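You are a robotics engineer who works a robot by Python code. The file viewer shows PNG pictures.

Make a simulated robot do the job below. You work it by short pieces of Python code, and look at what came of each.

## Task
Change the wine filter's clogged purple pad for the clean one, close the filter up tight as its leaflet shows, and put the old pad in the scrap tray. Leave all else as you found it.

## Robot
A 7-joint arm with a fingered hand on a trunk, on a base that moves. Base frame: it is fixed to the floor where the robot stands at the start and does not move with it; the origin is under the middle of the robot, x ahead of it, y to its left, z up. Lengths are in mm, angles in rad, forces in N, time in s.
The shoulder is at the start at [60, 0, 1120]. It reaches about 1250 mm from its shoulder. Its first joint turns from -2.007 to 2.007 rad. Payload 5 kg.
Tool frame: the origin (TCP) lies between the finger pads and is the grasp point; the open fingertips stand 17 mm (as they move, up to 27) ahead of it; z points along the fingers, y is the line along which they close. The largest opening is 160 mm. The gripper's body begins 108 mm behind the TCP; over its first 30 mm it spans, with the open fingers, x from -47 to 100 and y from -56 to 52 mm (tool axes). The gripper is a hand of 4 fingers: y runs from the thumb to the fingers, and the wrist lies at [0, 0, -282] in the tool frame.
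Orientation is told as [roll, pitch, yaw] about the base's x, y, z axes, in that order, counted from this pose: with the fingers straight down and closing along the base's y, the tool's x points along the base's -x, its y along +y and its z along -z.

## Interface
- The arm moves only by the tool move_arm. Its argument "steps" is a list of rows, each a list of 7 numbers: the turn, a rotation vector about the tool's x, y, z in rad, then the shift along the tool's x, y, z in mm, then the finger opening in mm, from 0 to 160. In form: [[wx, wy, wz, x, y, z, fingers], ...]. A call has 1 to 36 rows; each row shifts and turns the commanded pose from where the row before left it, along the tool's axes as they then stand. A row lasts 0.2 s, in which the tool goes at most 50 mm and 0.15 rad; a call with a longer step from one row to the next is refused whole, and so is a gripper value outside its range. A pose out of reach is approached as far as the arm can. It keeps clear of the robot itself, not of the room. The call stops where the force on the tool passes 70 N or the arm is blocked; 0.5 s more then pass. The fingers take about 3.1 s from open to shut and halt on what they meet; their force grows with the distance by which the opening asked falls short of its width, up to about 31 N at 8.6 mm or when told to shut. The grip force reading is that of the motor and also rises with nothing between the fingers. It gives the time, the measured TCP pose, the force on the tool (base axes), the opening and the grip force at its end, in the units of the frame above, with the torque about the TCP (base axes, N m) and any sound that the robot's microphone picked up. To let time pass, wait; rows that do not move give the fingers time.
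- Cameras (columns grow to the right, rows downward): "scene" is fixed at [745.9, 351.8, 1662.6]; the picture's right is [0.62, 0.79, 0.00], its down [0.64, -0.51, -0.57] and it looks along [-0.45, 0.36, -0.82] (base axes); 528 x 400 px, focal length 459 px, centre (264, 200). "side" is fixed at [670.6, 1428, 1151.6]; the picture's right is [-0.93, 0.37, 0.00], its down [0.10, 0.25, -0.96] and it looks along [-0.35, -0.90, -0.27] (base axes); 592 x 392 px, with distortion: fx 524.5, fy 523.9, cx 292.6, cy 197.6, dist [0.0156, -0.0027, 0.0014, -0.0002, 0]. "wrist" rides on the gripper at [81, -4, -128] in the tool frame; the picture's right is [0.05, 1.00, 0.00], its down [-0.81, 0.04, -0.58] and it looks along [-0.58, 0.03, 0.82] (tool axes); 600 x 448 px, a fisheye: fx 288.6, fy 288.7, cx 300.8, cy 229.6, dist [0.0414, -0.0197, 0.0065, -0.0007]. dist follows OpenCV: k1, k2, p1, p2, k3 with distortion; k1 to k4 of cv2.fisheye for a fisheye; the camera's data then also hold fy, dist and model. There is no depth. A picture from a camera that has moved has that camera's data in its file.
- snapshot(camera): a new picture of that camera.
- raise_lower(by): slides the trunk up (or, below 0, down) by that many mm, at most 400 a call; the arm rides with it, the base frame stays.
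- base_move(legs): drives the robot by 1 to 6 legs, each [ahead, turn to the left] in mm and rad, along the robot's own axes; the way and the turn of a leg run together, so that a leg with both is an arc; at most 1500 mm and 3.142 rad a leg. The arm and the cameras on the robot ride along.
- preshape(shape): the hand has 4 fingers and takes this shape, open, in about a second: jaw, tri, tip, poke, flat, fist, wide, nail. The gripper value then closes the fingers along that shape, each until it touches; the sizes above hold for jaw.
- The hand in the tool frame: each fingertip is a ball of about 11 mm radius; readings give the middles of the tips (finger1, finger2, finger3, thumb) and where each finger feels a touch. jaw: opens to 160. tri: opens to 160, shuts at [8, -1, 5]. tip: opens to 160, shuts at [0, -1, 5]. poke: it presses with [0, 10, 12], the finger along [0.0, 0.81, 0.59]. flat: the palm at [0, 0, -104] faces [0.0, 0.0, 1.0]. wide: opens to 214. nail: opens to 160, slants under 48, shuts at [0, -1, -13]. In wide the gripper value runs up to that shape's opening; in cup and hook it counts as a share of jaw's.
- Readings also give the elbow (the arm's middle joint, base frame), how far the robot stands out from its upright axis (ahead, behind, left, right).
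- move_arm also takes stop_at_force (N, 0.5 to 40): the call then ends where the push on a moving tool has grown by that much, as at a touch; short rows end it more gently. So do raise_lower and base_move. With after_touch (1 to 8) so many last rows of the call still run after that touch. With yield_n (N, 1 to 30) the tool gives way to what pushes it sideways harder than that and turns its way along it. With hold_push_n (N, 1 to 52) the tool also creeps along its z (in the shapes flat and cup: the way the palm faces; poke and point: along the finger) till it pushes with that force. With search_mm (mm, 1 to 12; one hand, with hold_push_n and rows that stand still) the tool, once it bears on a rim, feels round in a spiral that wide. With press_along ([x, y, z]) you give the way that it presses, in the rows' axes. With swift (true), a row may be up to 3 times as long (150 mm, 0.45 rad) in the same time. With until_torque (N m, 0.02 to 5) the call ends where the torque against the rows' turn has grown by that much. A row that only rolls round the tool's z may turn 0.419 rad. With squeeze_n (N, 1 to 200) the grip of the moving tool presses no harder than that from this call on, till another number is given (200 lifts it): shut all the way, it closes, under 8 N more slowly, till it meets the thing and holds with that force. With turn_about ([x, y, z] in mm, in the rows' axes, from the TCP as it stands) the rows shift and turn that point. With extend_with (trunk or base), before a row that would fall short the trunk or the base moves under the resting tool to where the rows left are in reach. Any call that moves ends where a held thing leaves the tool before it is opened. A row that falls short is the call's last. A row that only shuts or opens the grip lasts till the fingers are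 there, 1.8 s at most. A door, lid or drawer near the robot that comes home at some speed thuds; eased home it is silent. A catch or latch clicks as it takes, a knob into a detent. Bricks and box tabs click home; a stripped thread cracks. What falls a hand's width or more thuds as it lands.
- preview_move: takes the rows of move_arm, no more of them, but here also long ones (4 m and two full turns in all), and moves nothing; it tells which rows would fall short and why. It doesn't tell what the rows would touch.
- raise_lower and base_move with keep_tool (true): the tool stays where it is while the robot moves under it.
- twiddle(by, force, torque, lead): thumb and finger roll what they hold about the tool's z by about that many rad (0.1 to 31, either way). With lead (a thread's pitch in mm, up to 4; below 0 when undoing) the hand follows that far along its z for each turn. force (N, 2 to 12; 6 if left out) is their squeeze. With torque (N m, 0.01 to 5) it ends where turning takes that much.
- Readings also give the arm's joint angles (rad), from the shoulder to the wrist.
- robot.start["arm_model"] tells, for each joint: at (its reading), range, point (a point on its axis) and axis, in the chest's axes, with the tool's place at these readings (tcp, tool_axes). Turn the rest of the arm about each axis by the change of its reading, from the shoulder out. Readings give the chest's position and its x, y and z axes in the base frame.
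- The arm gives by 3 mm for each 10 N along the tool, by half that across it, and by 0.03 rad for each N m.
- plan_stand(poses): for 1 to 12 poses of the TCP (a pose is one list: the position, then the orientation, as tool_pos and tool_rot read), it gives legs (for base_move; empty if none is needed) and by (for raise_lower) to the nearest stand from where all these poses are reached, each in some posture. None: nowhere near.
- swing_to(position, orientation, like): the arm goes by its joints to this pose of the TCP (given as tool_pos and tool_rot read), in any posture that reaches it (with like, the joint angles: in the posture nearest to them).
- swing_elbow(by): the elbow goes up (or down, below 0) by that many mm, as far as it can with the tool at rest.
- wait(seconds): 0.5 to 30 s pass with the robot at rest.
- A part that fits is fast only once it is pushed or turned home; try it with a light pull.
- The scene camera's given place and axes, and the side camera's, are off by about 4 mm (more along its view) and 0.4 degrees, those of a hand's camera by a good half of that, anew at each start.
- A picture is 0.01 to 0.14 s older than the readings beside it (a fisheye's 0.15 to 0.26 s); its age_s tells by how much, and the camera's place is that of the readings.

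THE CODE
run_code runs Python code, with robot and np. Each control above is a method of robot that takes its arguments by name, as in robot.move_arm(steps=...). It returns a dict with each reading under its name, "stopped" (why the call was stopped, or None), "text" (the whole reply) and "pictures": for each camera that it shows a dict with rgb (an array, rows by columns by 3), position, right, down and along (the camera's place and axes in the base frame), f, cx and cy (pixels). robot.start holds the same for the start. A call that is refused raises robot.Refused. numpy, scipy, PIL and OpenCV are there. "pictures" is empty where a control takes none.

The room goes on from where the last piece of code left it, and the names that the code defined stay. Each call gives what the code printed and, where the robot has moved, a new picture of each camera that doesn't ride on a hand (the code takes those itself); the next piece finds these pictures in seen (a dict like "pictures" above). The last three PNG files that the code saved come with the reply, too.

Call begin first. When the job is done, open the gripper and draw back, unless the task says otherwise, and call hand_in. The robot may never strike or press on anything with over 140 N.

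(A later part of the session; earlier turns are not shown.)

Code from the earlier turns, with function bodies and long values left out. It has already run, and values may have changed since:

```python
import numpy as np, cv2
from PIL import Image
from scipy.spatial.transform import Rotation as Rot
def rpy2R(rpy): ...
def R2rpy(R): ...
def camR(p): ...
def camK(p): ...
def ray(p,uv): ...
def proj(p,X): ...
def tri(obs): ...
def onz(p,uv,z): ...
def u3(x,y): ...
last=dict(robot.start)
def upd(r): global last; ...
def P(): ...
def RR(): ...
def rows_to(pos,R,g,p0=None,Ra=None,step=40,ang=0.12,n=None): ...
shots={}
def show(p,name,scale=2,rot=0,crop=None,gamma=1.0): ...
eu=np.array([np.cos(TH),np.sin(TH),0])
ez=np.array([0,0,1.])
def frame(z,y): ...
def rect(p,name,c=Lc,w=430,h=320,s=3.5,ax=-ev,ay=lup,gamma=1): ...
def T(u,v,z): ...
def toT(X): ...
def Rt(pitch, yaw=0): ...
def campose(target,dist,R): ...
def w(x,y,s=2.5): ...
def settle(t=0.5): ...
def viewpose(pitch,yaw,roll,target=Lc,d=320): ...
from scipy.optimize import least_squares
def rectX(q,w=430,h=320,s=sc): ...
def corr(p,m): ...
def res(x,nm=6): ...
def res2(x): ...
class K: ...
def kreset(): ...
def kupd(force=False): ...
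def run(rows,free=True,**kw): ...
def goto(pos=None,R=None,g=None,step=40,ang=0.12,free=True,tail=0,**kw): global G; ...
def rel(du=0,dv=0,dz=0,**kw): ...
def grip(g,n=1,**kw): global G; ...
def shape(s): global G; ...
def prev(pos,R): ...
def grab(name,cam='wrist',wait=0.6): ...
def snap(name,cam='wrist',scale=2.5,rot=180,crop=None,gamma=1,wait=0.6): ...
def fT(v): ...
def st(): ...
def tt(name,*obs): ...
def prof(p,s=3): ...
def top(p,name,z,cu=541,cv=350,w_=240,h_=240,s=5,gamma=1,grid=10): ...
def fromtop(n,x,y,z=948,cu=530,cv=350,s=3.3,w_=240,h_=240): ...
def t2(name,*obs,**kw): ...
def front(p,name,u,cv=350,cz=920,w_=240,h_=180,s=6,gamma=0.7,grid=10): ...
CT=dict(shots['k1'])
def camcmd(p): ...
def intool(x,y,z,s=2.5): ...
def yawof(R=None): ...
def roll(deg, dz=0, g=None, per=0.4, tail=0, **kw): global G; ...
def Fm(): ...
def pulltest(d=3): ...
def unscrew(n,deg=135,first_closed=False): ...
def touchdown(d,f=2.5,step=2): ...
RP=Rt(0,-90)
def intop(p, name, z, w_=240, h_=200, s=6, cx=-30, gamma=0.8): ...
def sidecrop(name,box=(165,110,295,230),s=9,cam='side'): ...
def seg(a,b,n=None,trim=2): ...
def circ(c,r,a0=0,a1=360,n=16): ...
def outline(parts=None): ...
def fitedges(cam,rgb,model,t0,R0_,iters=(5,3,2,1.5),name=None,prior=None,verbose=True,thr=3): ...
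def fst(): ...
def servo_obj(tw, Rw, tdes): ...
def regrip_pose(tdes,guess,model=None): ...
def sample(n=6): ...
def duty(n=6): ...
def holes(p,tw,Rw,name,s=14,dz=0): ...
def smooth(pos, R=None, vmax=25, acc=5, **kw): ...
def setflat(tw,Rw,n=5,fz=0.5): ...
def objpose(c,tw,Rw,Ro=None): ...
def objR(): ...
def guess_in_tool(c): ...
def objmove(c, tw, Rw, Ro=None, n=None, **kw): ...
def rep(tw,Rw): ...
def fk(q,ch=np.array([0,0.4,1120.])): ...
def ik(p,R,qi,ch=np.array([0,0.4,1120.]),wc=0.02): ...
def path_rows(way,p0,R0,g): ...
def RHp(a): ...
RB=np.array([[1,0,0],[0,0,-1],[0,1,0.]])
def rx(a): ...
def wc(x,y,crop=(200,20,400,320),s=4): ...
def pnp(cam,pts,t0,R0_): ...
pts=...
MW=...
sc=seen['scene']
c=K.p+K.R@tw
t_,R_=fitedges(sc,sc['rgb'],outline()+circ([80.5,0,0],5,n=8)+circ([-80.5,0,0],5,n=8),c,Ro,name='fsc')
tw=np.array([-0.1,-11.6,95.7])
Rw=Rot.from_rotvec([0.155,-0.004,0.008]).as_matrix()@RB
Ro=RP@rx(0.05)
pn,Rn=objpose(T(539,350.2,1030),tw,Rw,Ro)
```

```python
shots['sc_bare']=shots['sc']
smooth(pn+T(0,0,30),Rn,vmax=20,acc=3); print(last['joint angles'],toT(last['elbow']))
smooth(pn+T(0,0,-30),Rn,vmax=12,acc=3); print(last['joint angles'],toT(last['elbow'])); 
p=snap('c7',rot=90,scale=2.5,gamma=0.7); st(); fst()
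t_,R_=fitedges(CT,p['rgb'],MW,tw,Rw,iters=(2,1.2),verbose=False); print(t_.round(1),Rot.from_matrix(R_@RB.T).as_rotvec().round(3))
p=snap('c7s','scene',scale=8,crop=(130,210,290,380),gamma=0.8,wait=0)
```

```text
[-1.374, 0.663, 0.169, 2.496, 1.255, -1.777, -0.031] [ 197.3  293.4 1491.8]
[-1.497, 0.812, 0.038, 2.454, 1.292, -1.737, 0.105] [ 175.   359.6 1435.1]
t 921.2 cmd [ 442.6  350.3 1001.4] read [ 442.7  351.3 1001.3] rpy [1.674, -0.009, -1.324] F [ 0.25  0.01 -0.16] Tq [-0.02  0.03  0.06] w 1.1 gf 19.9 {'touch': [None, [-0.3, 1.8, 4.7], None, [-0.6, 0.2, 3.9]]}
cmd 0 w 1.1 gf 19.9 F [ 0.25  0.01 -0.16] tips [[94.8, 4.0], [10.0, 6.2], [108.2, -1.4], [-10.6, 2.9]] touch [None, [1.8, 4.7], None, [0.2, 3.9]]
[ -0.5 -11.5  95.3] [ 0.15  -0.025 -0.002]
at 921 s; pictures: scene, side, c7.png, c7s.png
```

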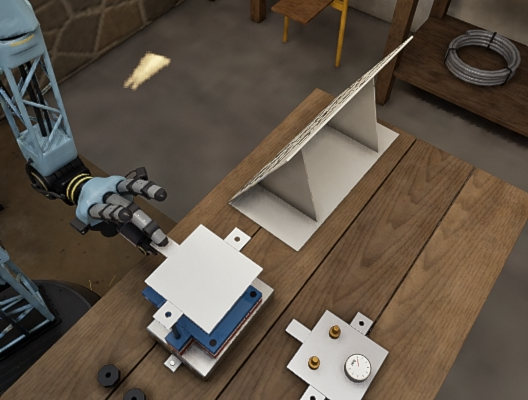

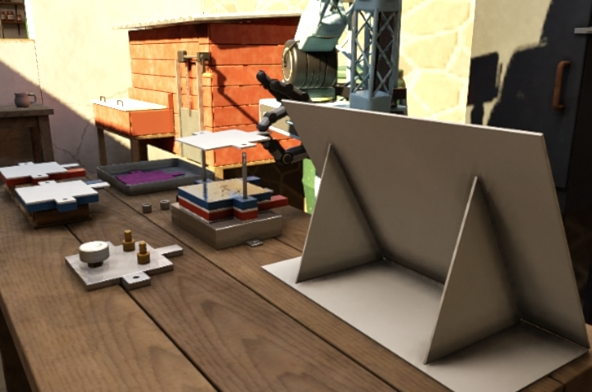

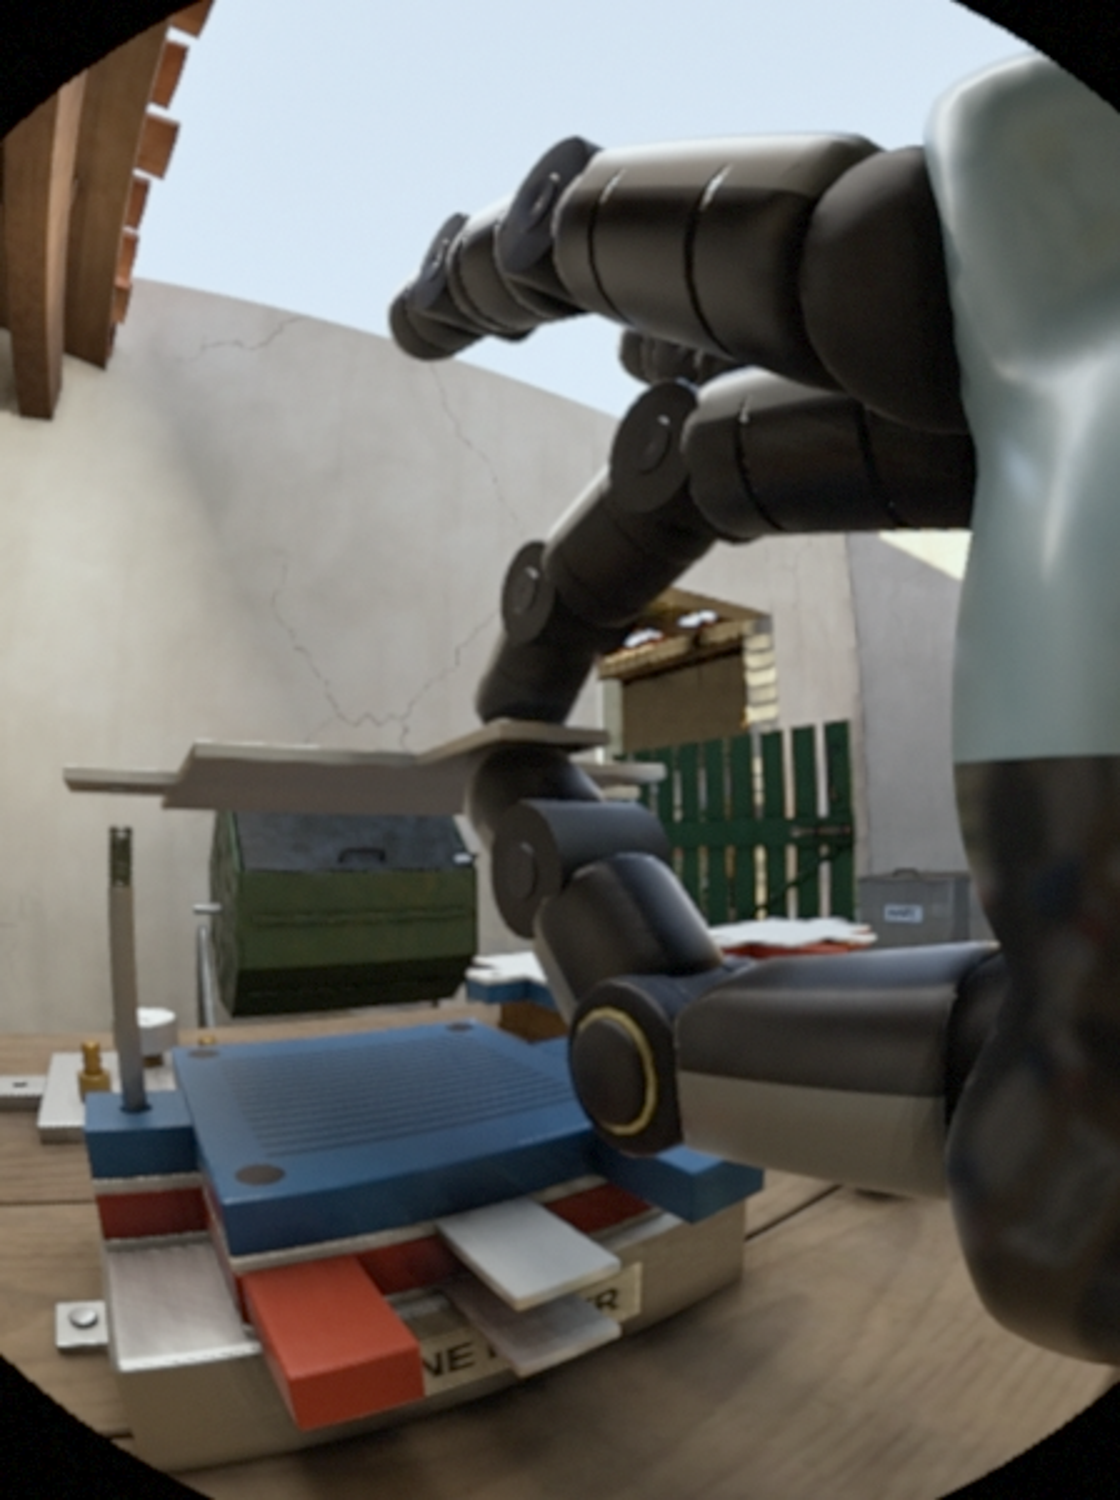

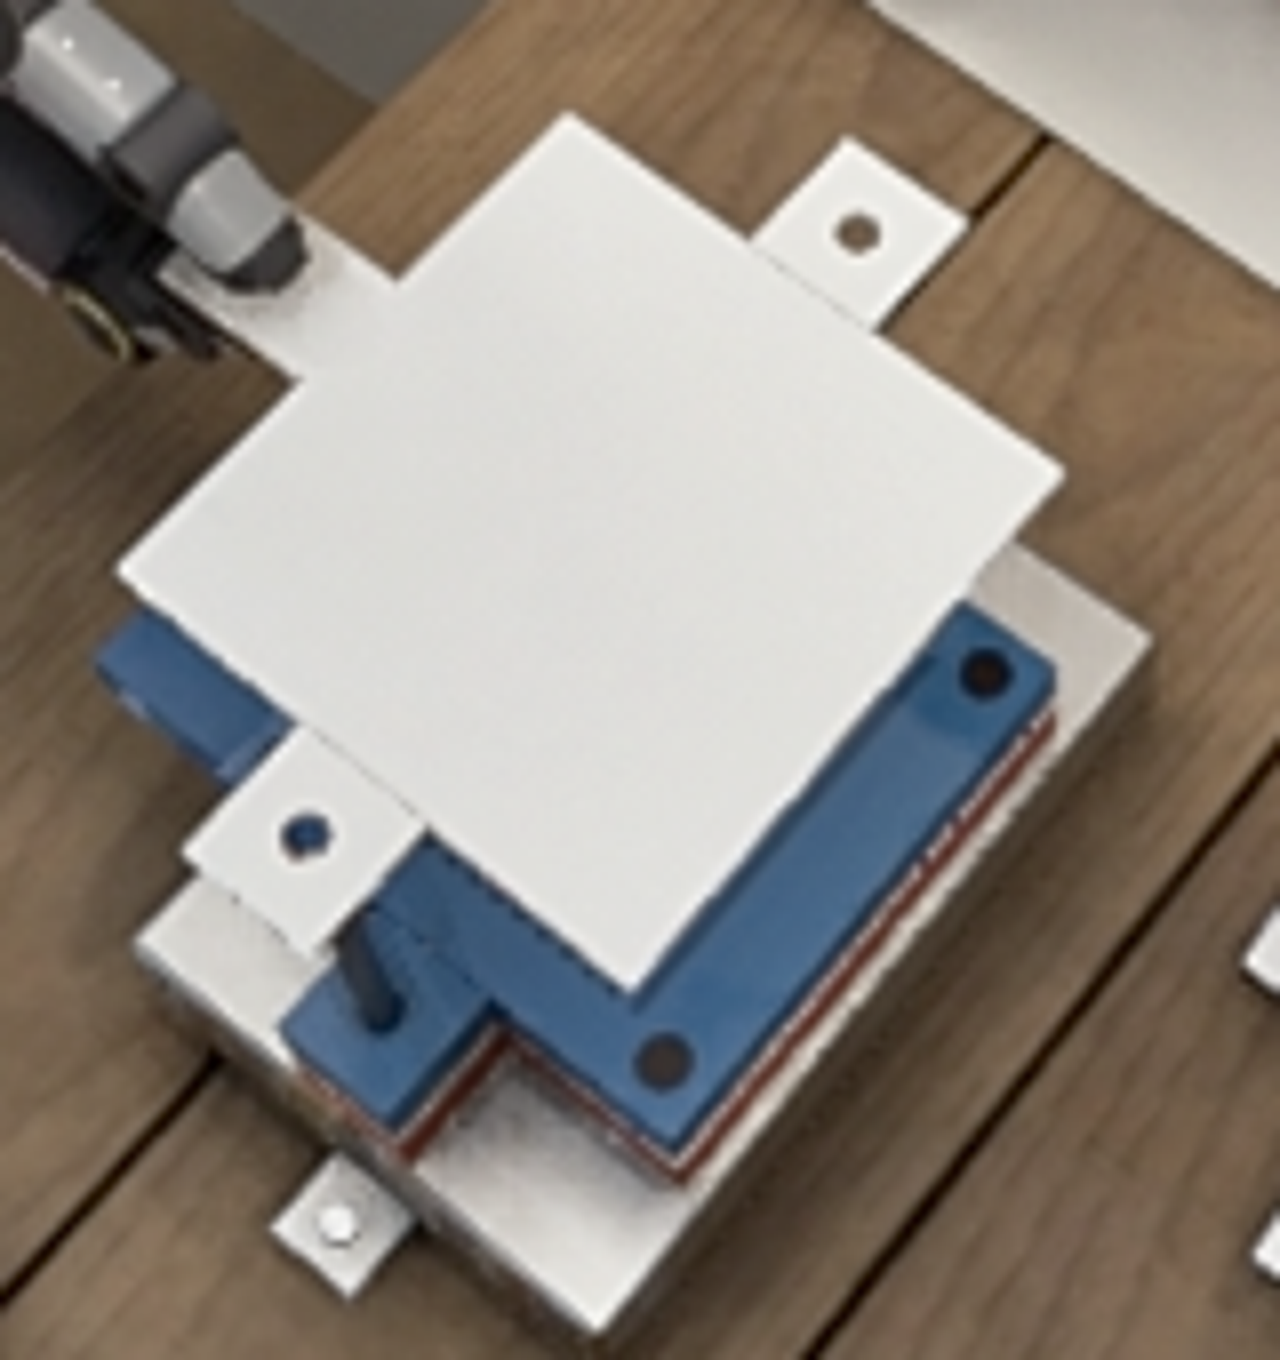

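```python
rel(dz=-9,step=3)
def padcheck(n):
    p=grab(n); s=grab(n+'s','scene',wait=0); b=shots['sc_bare']
    out=[]
    for cx,cy in((237.3,243),(169.5,318)):
        row=[]
        for q in(b,s):
            M=np.array([[1/25,0,cx-10],[0,1/25,cy-10]]); im=cv2.warpAffine(q['rgb'],M,(500,500),flags=cv2.INTER_CUBIC|cv2.WARP_INVERSE_MAP)
            cv2.drawMarker(im,(250,250),(0,255,0),markerSize=10); row.append(im)
        out.append(np.hstack(row))
    Image.fromarray(np.vstack(out)).save(n+'_h.png')
    show(p,n,10,90,(250,360,370,440),gamma=0.7)
padcheck('c8'); st()
```

```text
t 922.7 cmd [442.7 350.4 992.5] read [443.1 350.8 992.7] rpy [1.674, -0.009, -1.324] F [ 0.04  0.32 -0.52] Tq [-0.01  0.04  0.02] w 1.1 gf 20.3 {'touch': [None, [0.2, 2.0, 5.4], None, [-0.1, -0.3, 4.5]]}
at 923 s; pictures: scene, side, c8_h.png, c8.png
```

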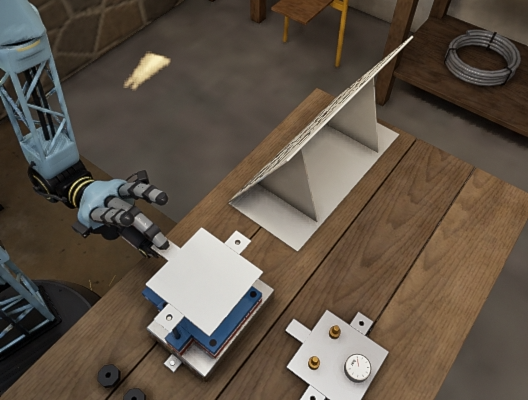

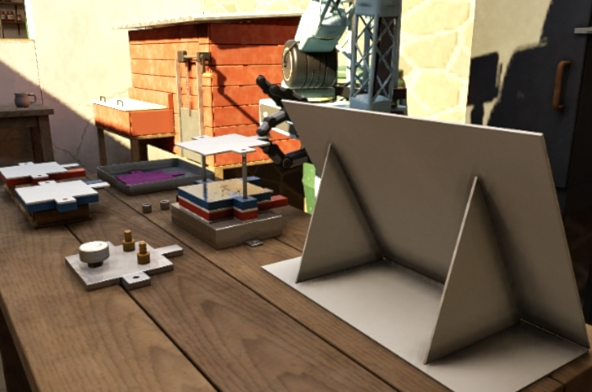

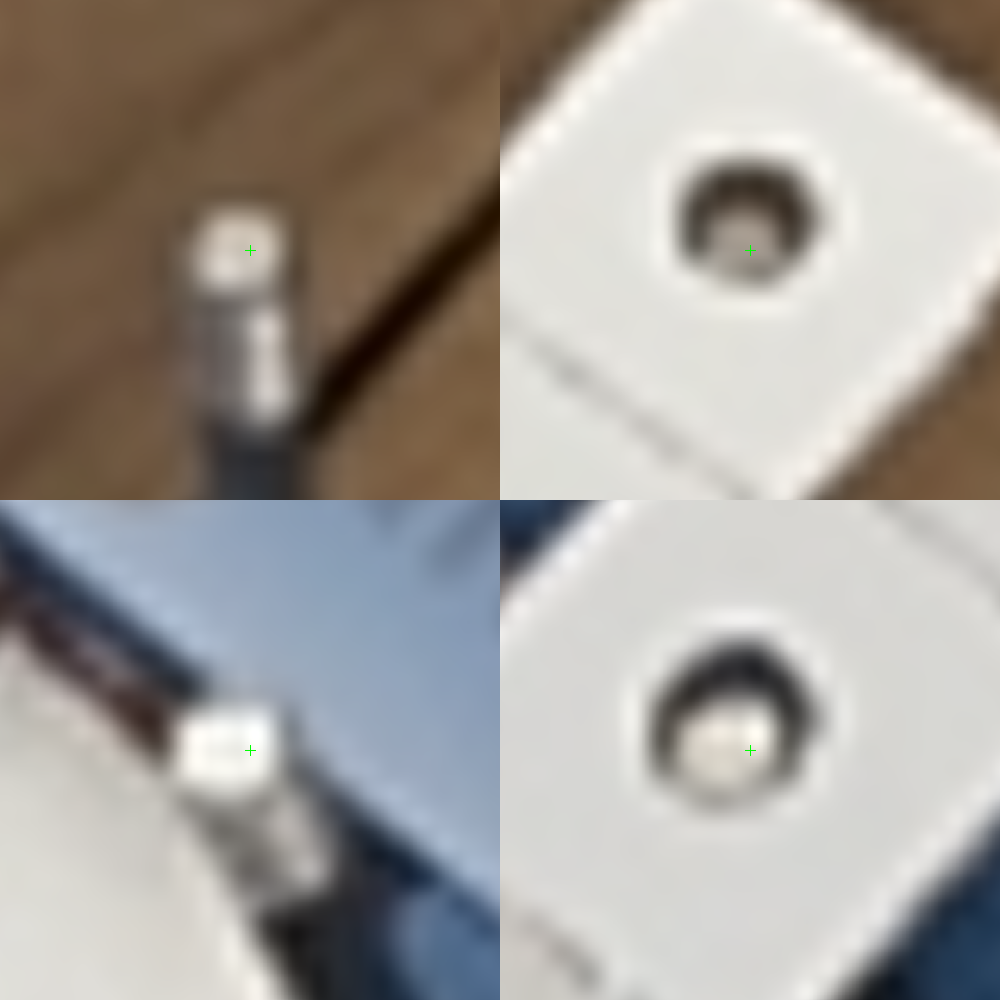

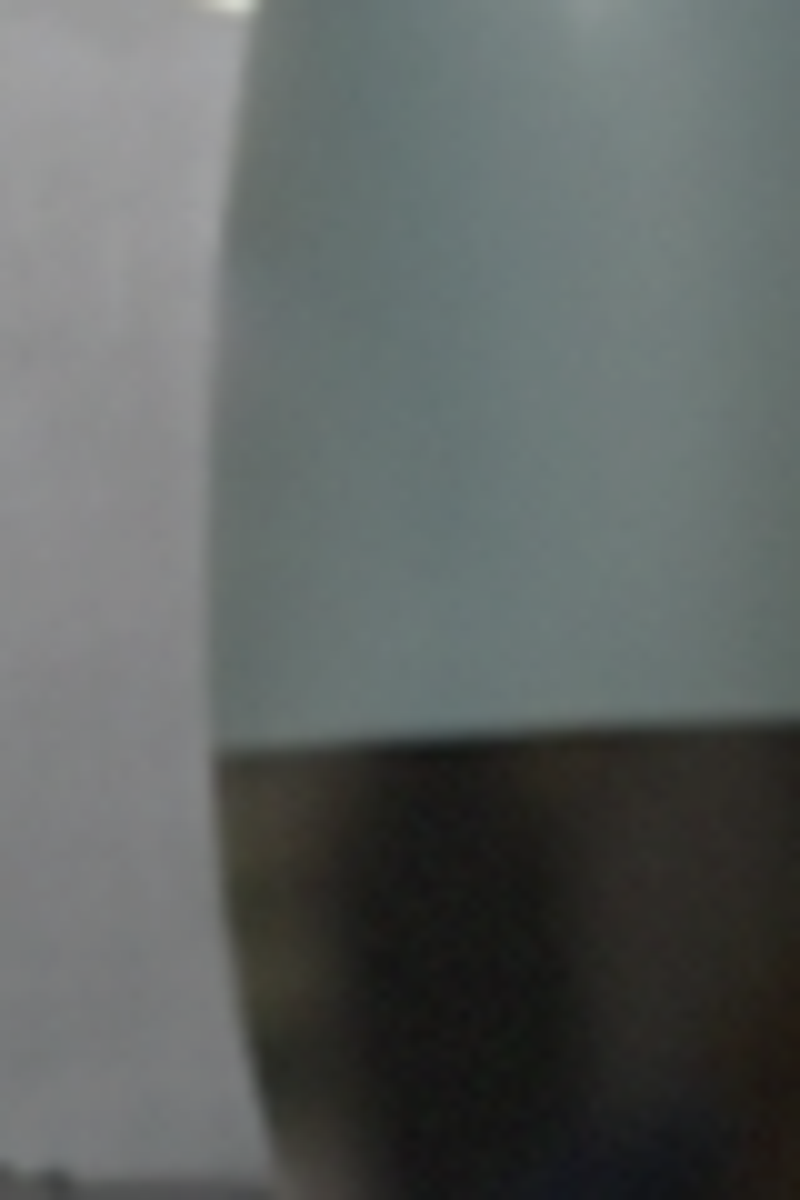

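```python
rel(du=-0.7,dv=-0.6)
r=rel(dz=-10,step=1.5,stop_at_force=2.5)
padcheck('c9'); st(); show(shots['c9'],'c9',4,90,(230,0,420,330),gamma=0.7)
t_,R_=fitedges(CT,shots['c9']['rgb'],MW,tw,Rw,iters=(3,2,1.2),verbose=False); print(t_.round(1),Rot.from_matrix(R_@RB.T).as_rotvec().round(3))
```

```text
t 925.7 cmd [442.1 349.8 982.5] read [442.3 349.5 982.5] rpy [1.674, -0.009, -1.324] F [ 0.    0.38 -0.23] Tq [0.   0.05 0.03] w 1.0 gf 19.4 {'touch': [None, [0.4, 1.6, 4.2], None, [-0.2, -2.5, 3.4]]}
[  1.5 -11.5  94.4] [ 0.149 -0.008 -0.004]
at 926 s; pictures: scene, side, c9_h.png, c9.png
```

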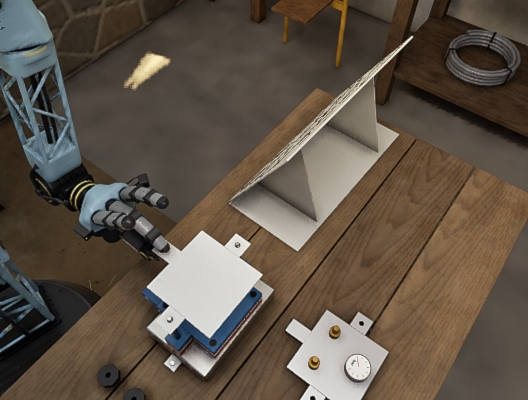

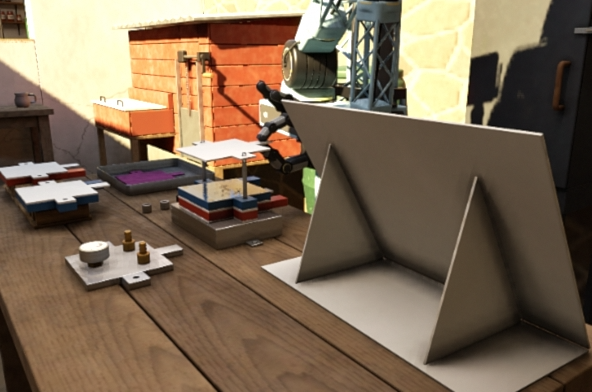

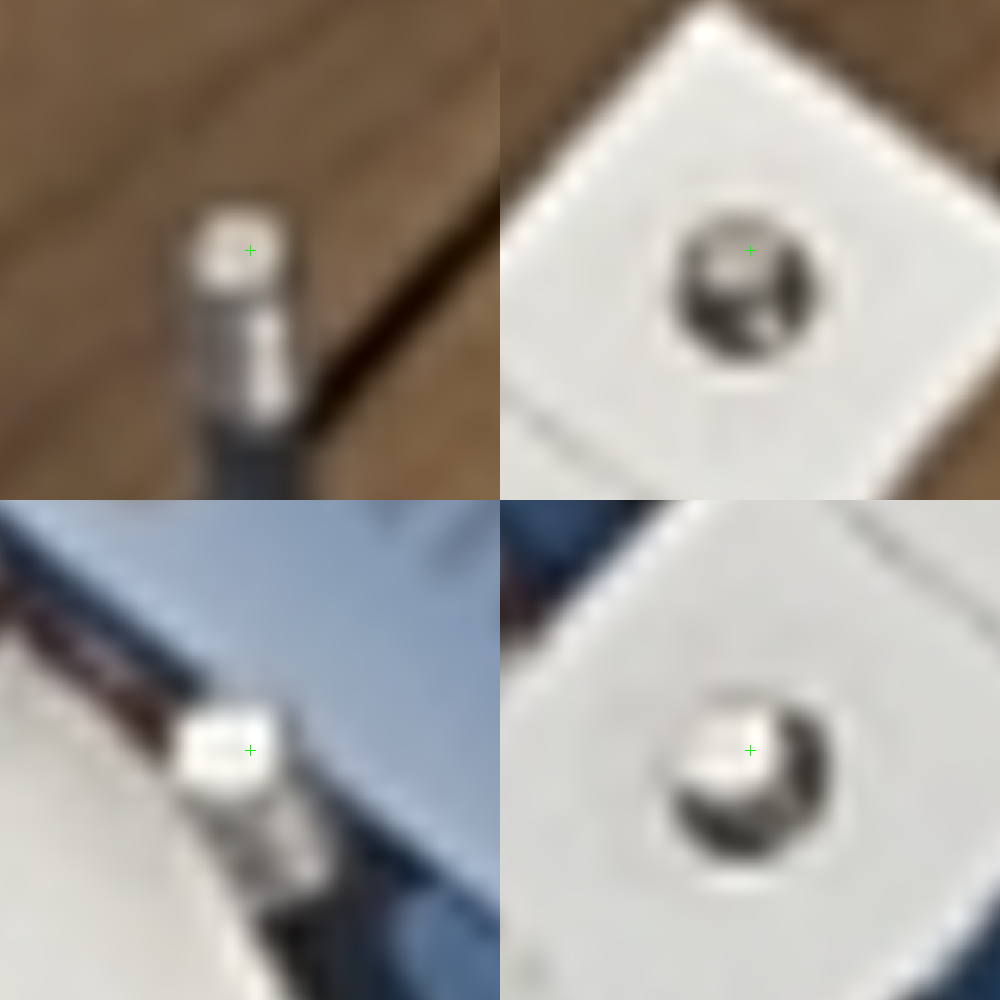

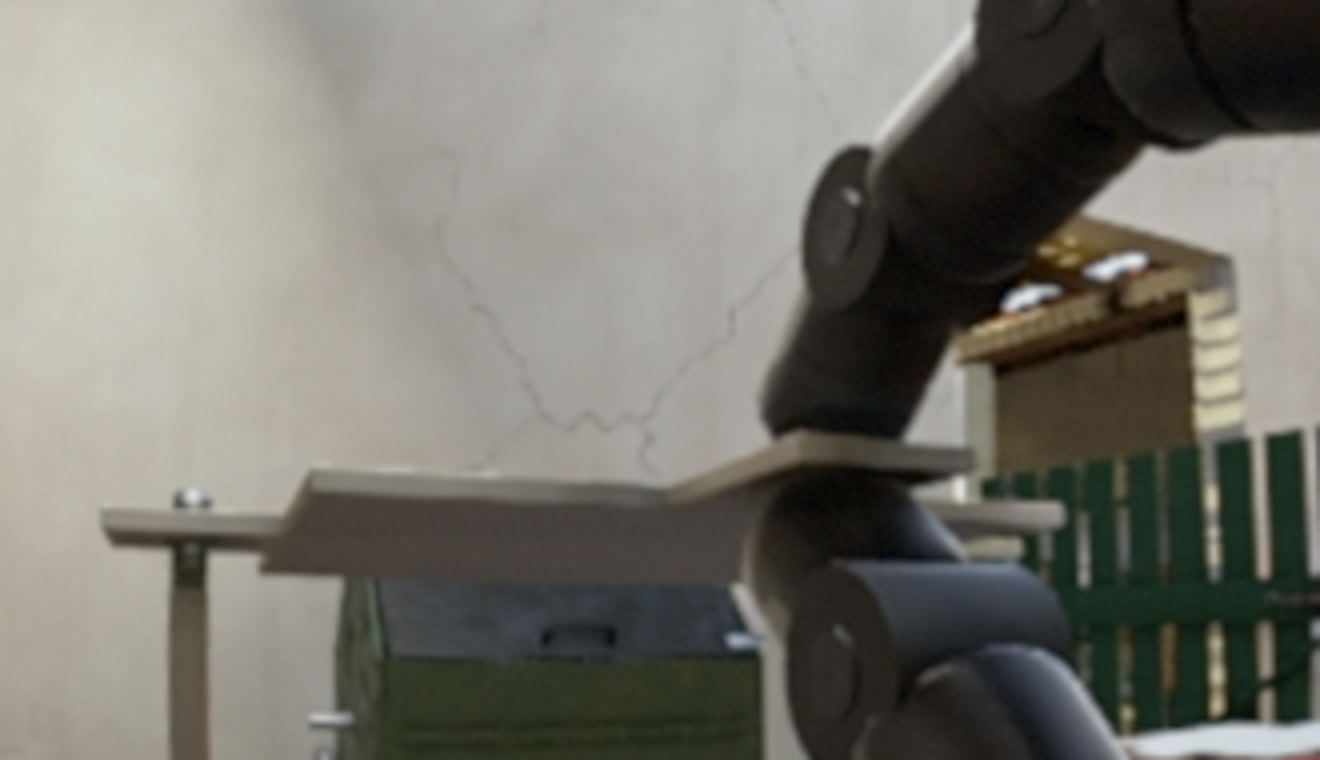

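```python
c=K.p+K.R@tw; print(toT(c)); uc,vc=toT(c)[:2]
for z,a in((960,0.07),(935,0.11),(921,0.13)):
    r=objmove(T(uc,vc,z),tw,Rw,RP@rx(a),stop_at_force=2.5)
    p=grab('t'); t_,R_=fitedges(CT,p['rgb'],MW,tw,Rw,iters=(3,2,1.2),verbose=False); print(t_.round(1),Rot.from_matrix(R_@RB.T).as_rotvec().round(3)); st()
    if r['stopped']: break
show(p,'c10',3,90,(180,0,600,400),gamma=0.7); print(last['joint angles'])
```

```text
[538.5 350.  980.9]
[  0.1 -11.6  96.4] [ 0.151 -0.012 -0.003]
t 928.0 cmd [442.2 349.6 963.2] read [442.4 349.1 962.4] rpy [1.663, -0.007, -1.322] F [-0.13  0.21 -0.16] Tq [-0.03  0.01  0.04] w 1.0 gf 19.9 {'touch': [None, [-0.5, 1.7, 4.5], None, [-0.2, -1.4, 3.7]]}
[ -0.2 -11.5  94.8] [ 0.159 -0.     0.006]
t 930.7 cmd [442.4 349.7 942.2] read [442.4 349.7 942.2] rpy [1.615, -0.009, -1.322] F [ 0.35 -0.42 -0.27] Tq [0.   0.   0.01] w 1.0 gf 19.8 {'touch': [None, [0.1, 2.1, 4.8], None, [0.1, -2.1, 3.8]]}
[ -0.2 -11.6  94.7] [ 0.157 -0.003  0.006]
t 932.7 cmd [442.6 349.5 930.1] read [443.1 349.  929.6] rpy [1.602, -0.006, -1.32] F [ 0.09 -0.05 -0.51] Tq [0. 0. 0.] w 1.0 gf 19.7 {'touch': [None, [-0.4, 2.3, 4.1], None, [0.4, -1.9, 4.1]]}
[-1.477, 0.942, 0.059, 2.407, 1.281, -1.709, 0.178]
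at 933 s; pictures: scene, side, c10.png
```

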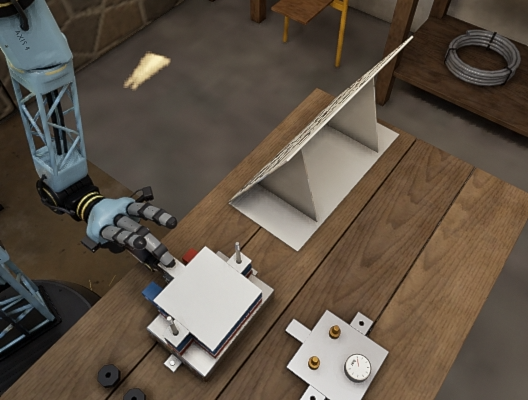

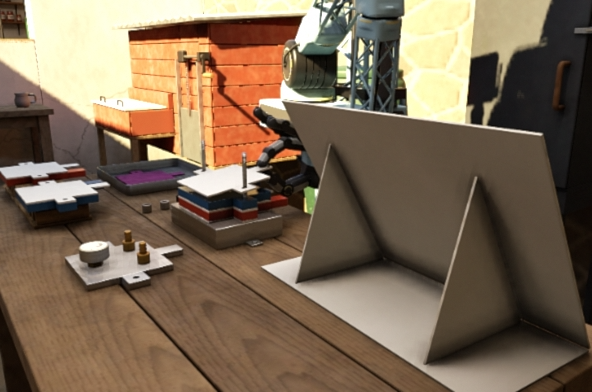

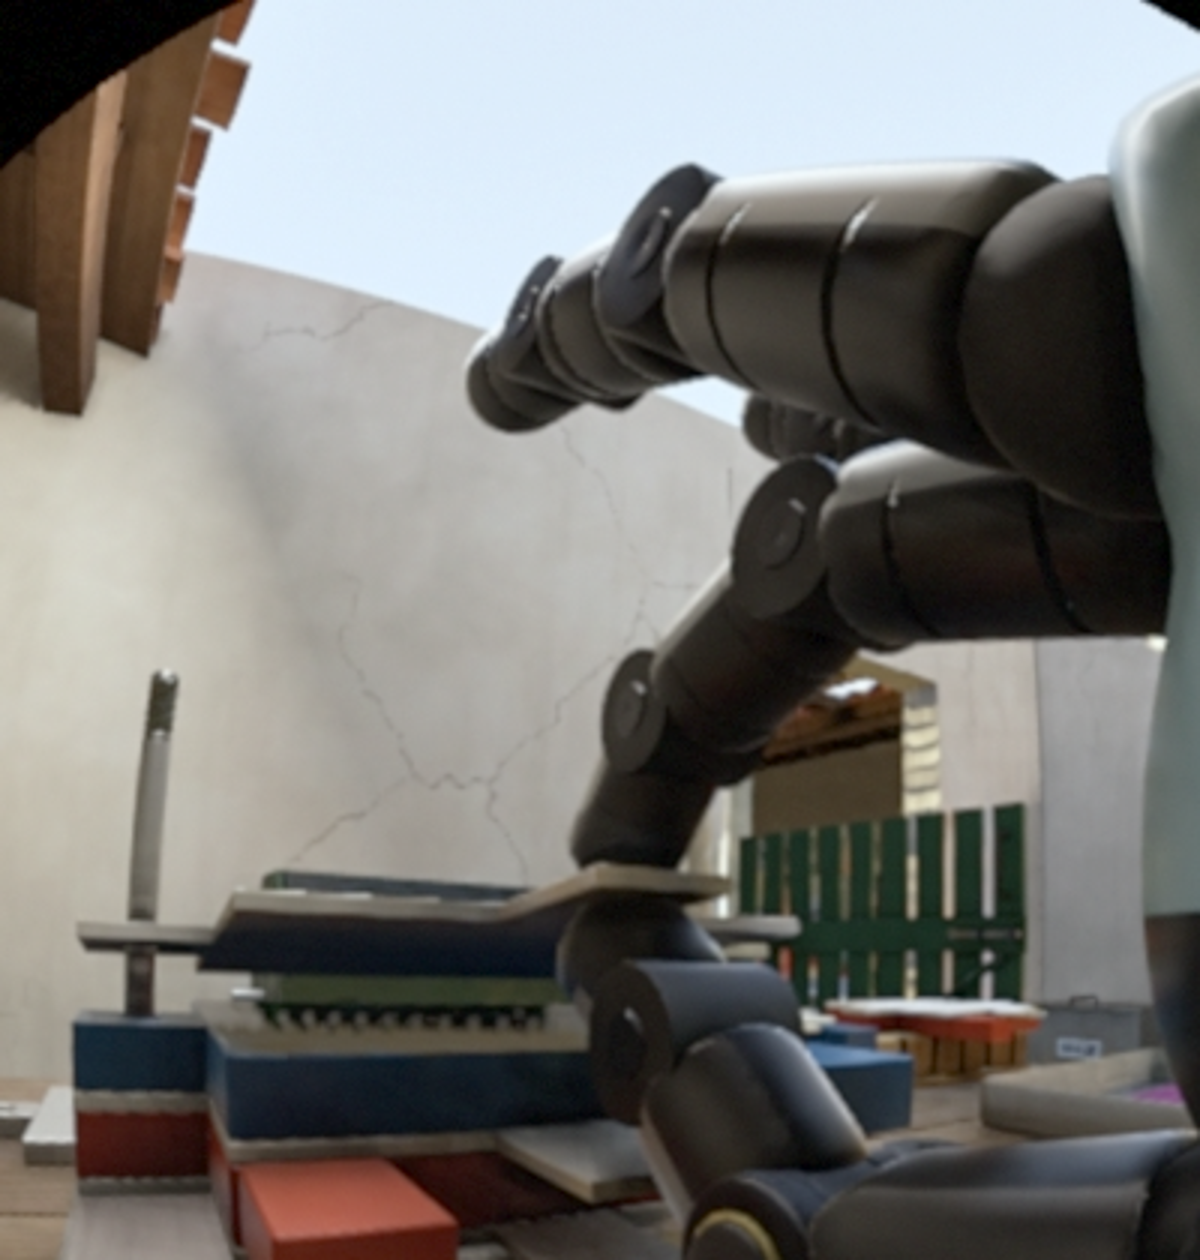

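```python
for i in range(4):
    r=rel(dz=-3,step=1,stop_at_force=2)
    p=grab('t'); t_,R_=fitedges(CT,p['rgb'],MW,t_,R_,iters=(3,2,1.2),verbose=False); print(t_.round(1),Rot.from_matrix(R_@RB.T).as_rotvec().round(3)); st()
    if r['stopped'] or Fm()[2]>1: break
show(p,'c10',3,90,(180,0,600,400),gamma=0.7); print(last['joint angles'])
```

```text
STOP stopped in row 3: the force on the tool changed by as much as was asked; the commanded pose now lies on the row's line, as far along as the tool got
[ -0.3 -11.3  94.7] [ 0.155 -0.003  0.006]
t 934.9 cmd [444.3 349.7 926.4] read [444.3 349.7 926.4] rpy [1.602, -0.006, -1.32] F [-1.1   0.29 -0.05] Tq [ 0.01  0.05 -0.01] w 1.0 gf 19.7 {'touch': [None, [0.2, 1.7, 5.5], None, [-0.2, -0.8, 3.9]]}
[-1.475, 0.951, 0.058, 2.403, 1.281, -1.71, 0.183]
at 935 s; pictures: scene, side, c10.png
```

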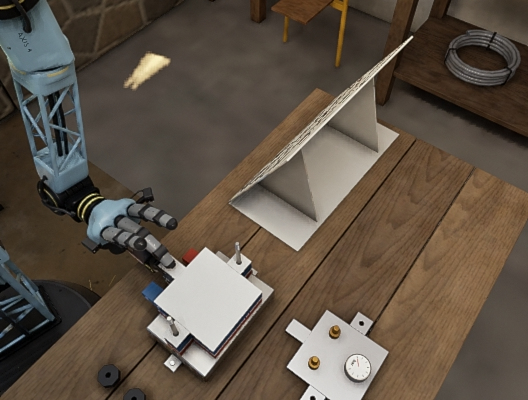

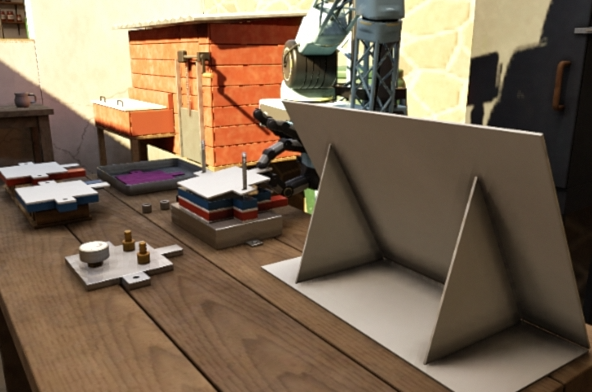

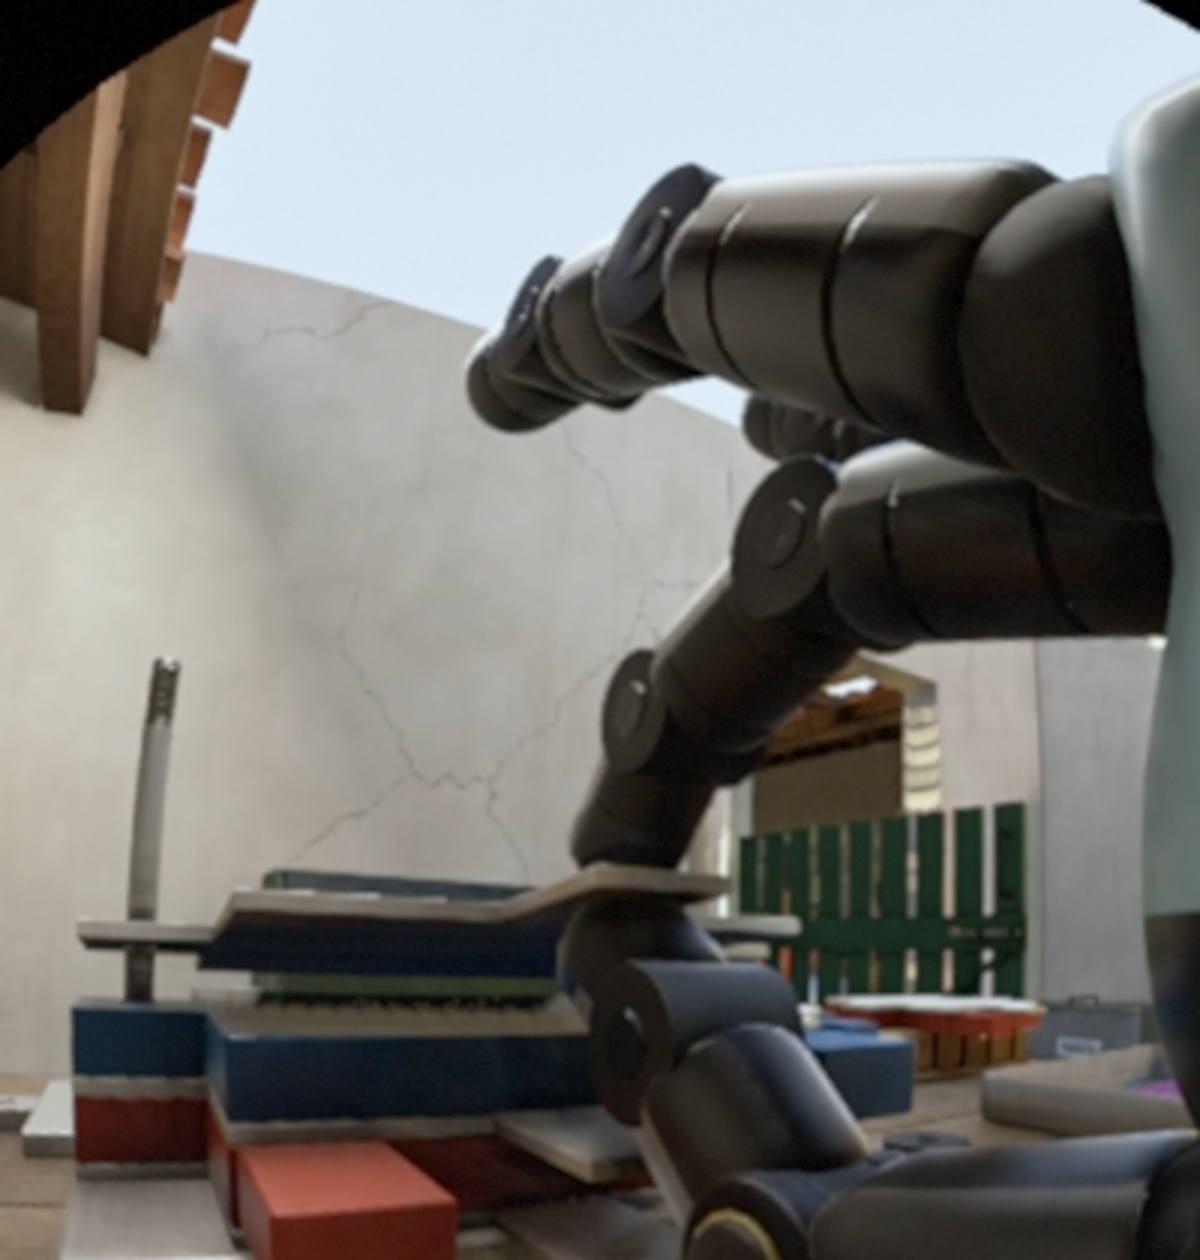

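```python
K.p=T(443.2,349.6,927.0)
objmove(T(uc-0.3,vc,917.5),tw,Rw,RP@rx(0.185),stop_at_force=3); settle(0.5); st()
grip(8); settle(0.5); st(); fst()
p=snap('c11',scale=3,rot=90,crop=(180,0,600,400),gamma=0.7,wait=0)
r=rel(du=-12,dz=-5,step=1.5,stop_at_force=3); st()
r=rel(du=-16,dz=-4,step=1.5,stop_at_force=3); 
p=snap('c12',scale=3,rot=90,crop=(180,0,600,400),gamma=0.7); st()
```

```text
STOP stopped in row 4: the force on the tool changed by as much as was asked; the commanded pose now lies on the row's line, as far along as the tool got
t 937.0 cmd [444.  349.8 932. ] read [444.  349.8 931.9] rpy [1.534, -0.014, -1.322] F [ 2.59  0.45 -0.68] Tq [ 0.    0.02 -0.02] w 0.9 gf 20.1 {'touch': [None, [0.4, 1.7, 4.6], None, [-0.1, -2.1, 4.0]]}
t 938.6 cmd [444.  349.8 932. ] read [441.8 348.2 932.2] rpy [1.534, -0.014, -1.322] F [-0.07  0.11 -0.32] Tq [-0.02  0.03 -0.01] w 9.8 gf 0.1 {}
cmd 8 w 9.8 gf 0.1 F [-0.07  0.11 -0.32] tips [[94.8, 4.0], [12.1, 6.1], [108.2, -1.4], [-14.8, 3.3]] touch []
t 940.8 cmd [431.3 349.1 927.2] read [430.6 348.6 927.3] rpy [1.536, -0.014, -1.322] F [-0.44  0.31  0.3 ] Tq [-0.02 -0.06 -0.02] w 9.9 gf 0.1 {}
t 944.1 cmd [415.5 348.8 923. ] read [415.9 348.3 922.6] rpy [1.536, -0.014, -1.322] F [0.02 0.18 0.26] Tq [-0.01  0.01 -0.03] w 7.6 gf 0.1 {'touch': [None, None, None, [8.2, -18.0, 19.0]]}
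at 944 s; pictures: scene, side, c11.png, c12.png
```

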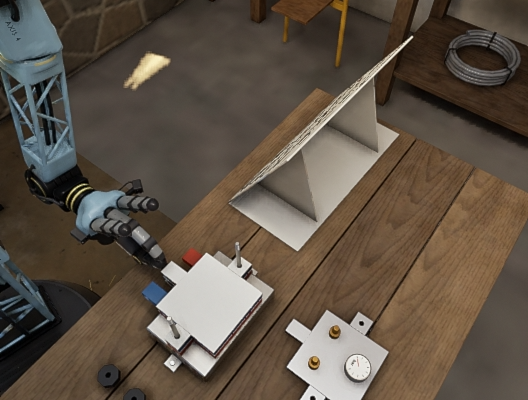

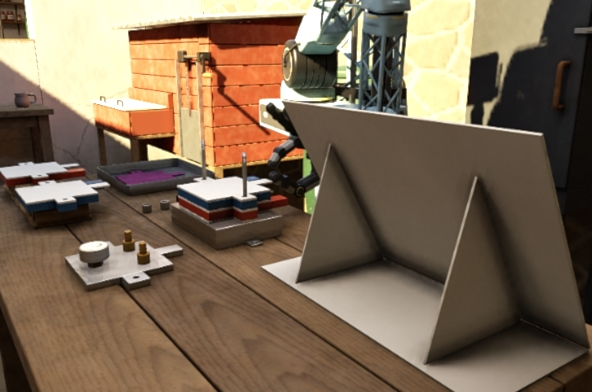

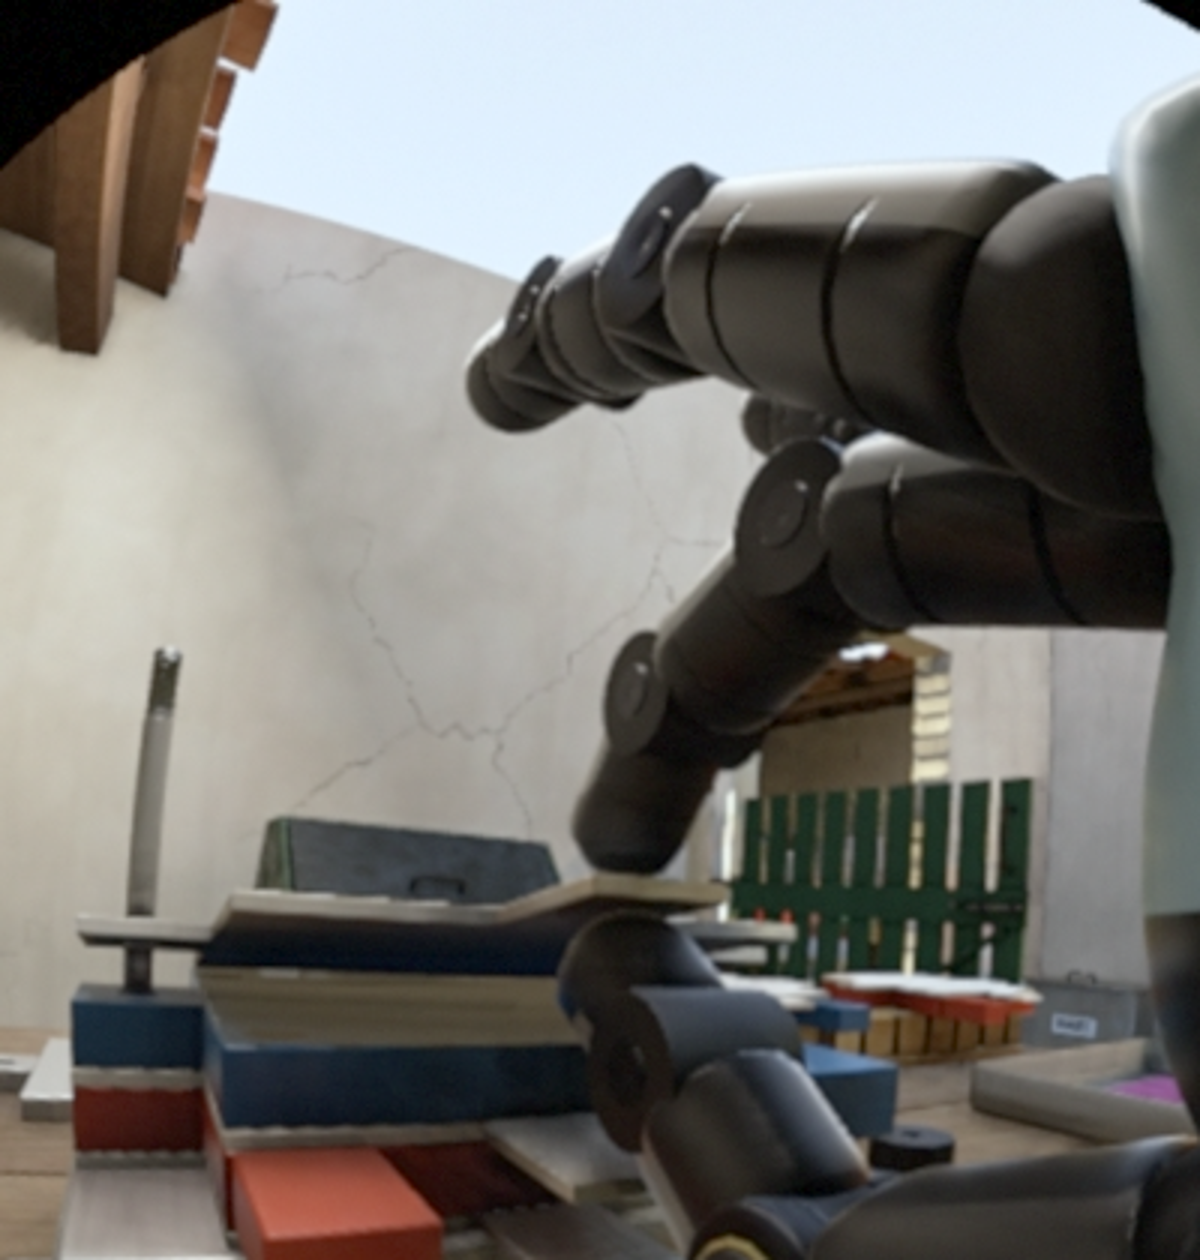

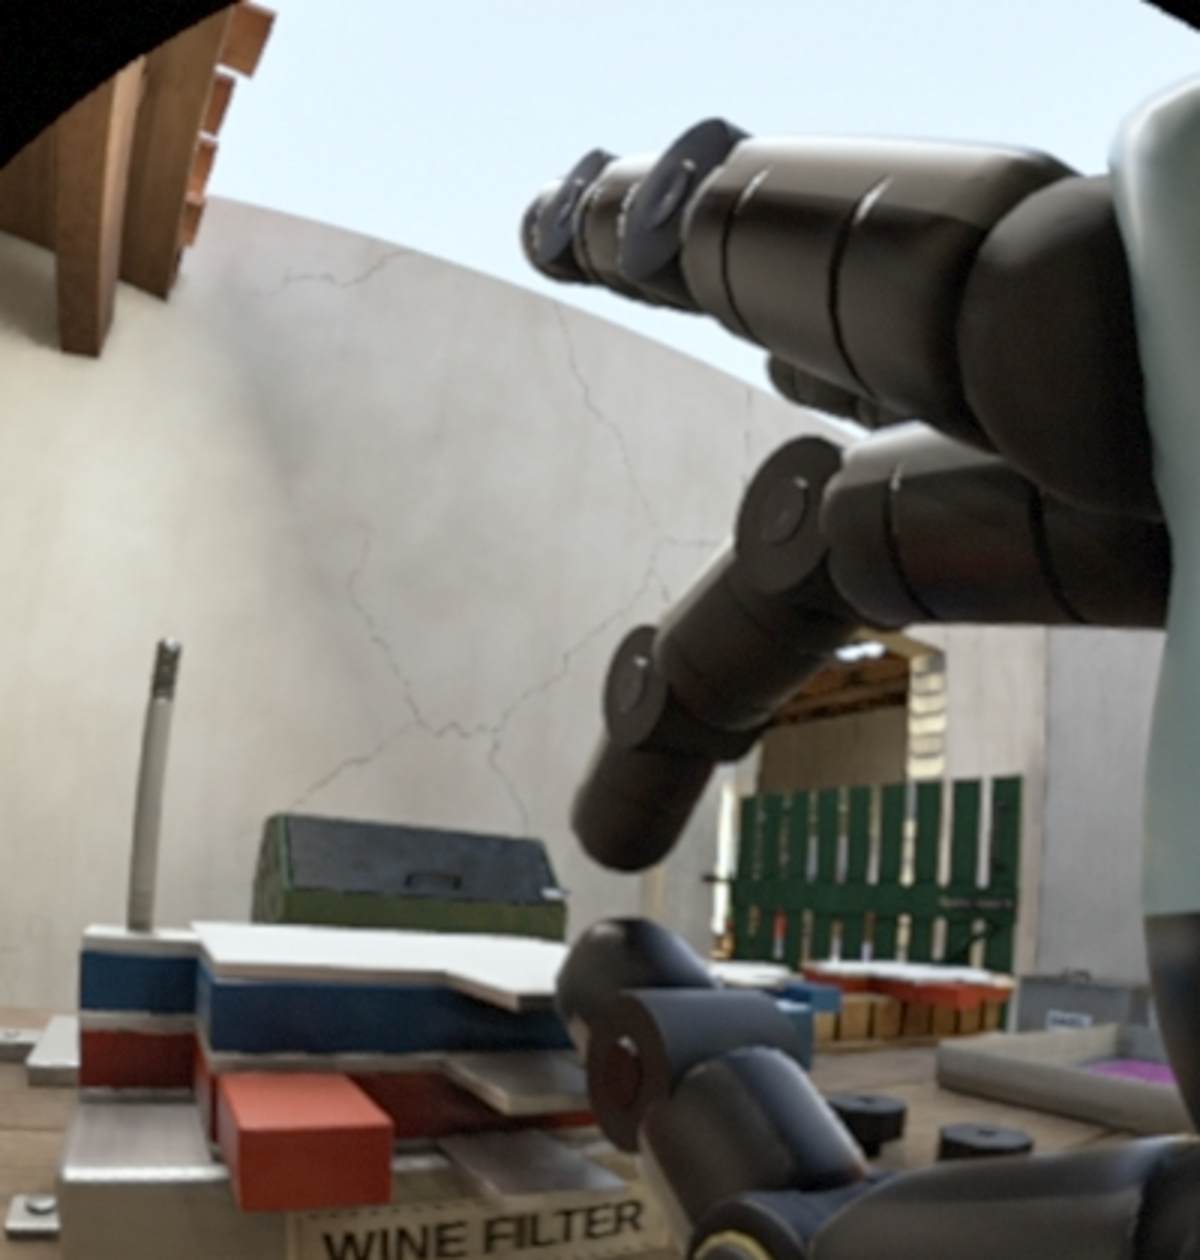

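```python
rel(du=-15,step=5,stop_at_force=3); st()
smooth(T(420,350,1000),RHp(0),vmax=20,acc=4); 
smooth(T(445,350,1080),vmax=25,acc=5); print(last['joint angles'])
smooth(T(560,350,1100),vmax=35,acc=6)
smooth(T(740,220,1100),vmax=40,acc=6); print(last['joint angles'])
smooth(T(830,-14,1100),vmax=40,acc=6); print(last['joint angles'],toT(last['elbow']))
smooth(T(800,-14,1100),RP); print(last['joint angles'],toT(last['elbow']))
shape('jaw'); st()
snap('s1','scene',scale=8,crop=(130,210,290,380),gamma=0.8,wait=0)
```

```text
t 945.5 cmd [400.3 348.3 923.3] read [400. 347. 924.] rpy [1.536, -0.014, -1.322] F [ 0.53  0.49 -0.6 ] Tq [ 0.03 -0.01 -0.01] w 8.6 gf 0.1 {}
[-1.431, 0.527, 0.112, 2.508, 1.283, -1.595, -0.112]
[-0.974, 0.55, -0.227, 2.32, 0.562, -1.271, -0.04]
[-0.595, 0.599, -0.407, 2.257, 0.014, -1.246, 0.229] [ 356.1   77.9 1514.9]
[0.016, 0.586, 0.398, 1.419, -0.237, 1.185, 0.166] [ 363.1  -78.1 1518.8]
t 966.2 cmd [ 799.9  -14.4 1099.8] read [ 799.2  -15.3 1099.7] rpy [-0.002, -0.004, -1.325] F [-0.65 -0.56 -0.6 ] Tq [ 0.    0.02 -0.01] w 159.6 gf 0.1 {}
at 966 s; pictures: scene, side, s1.png
```

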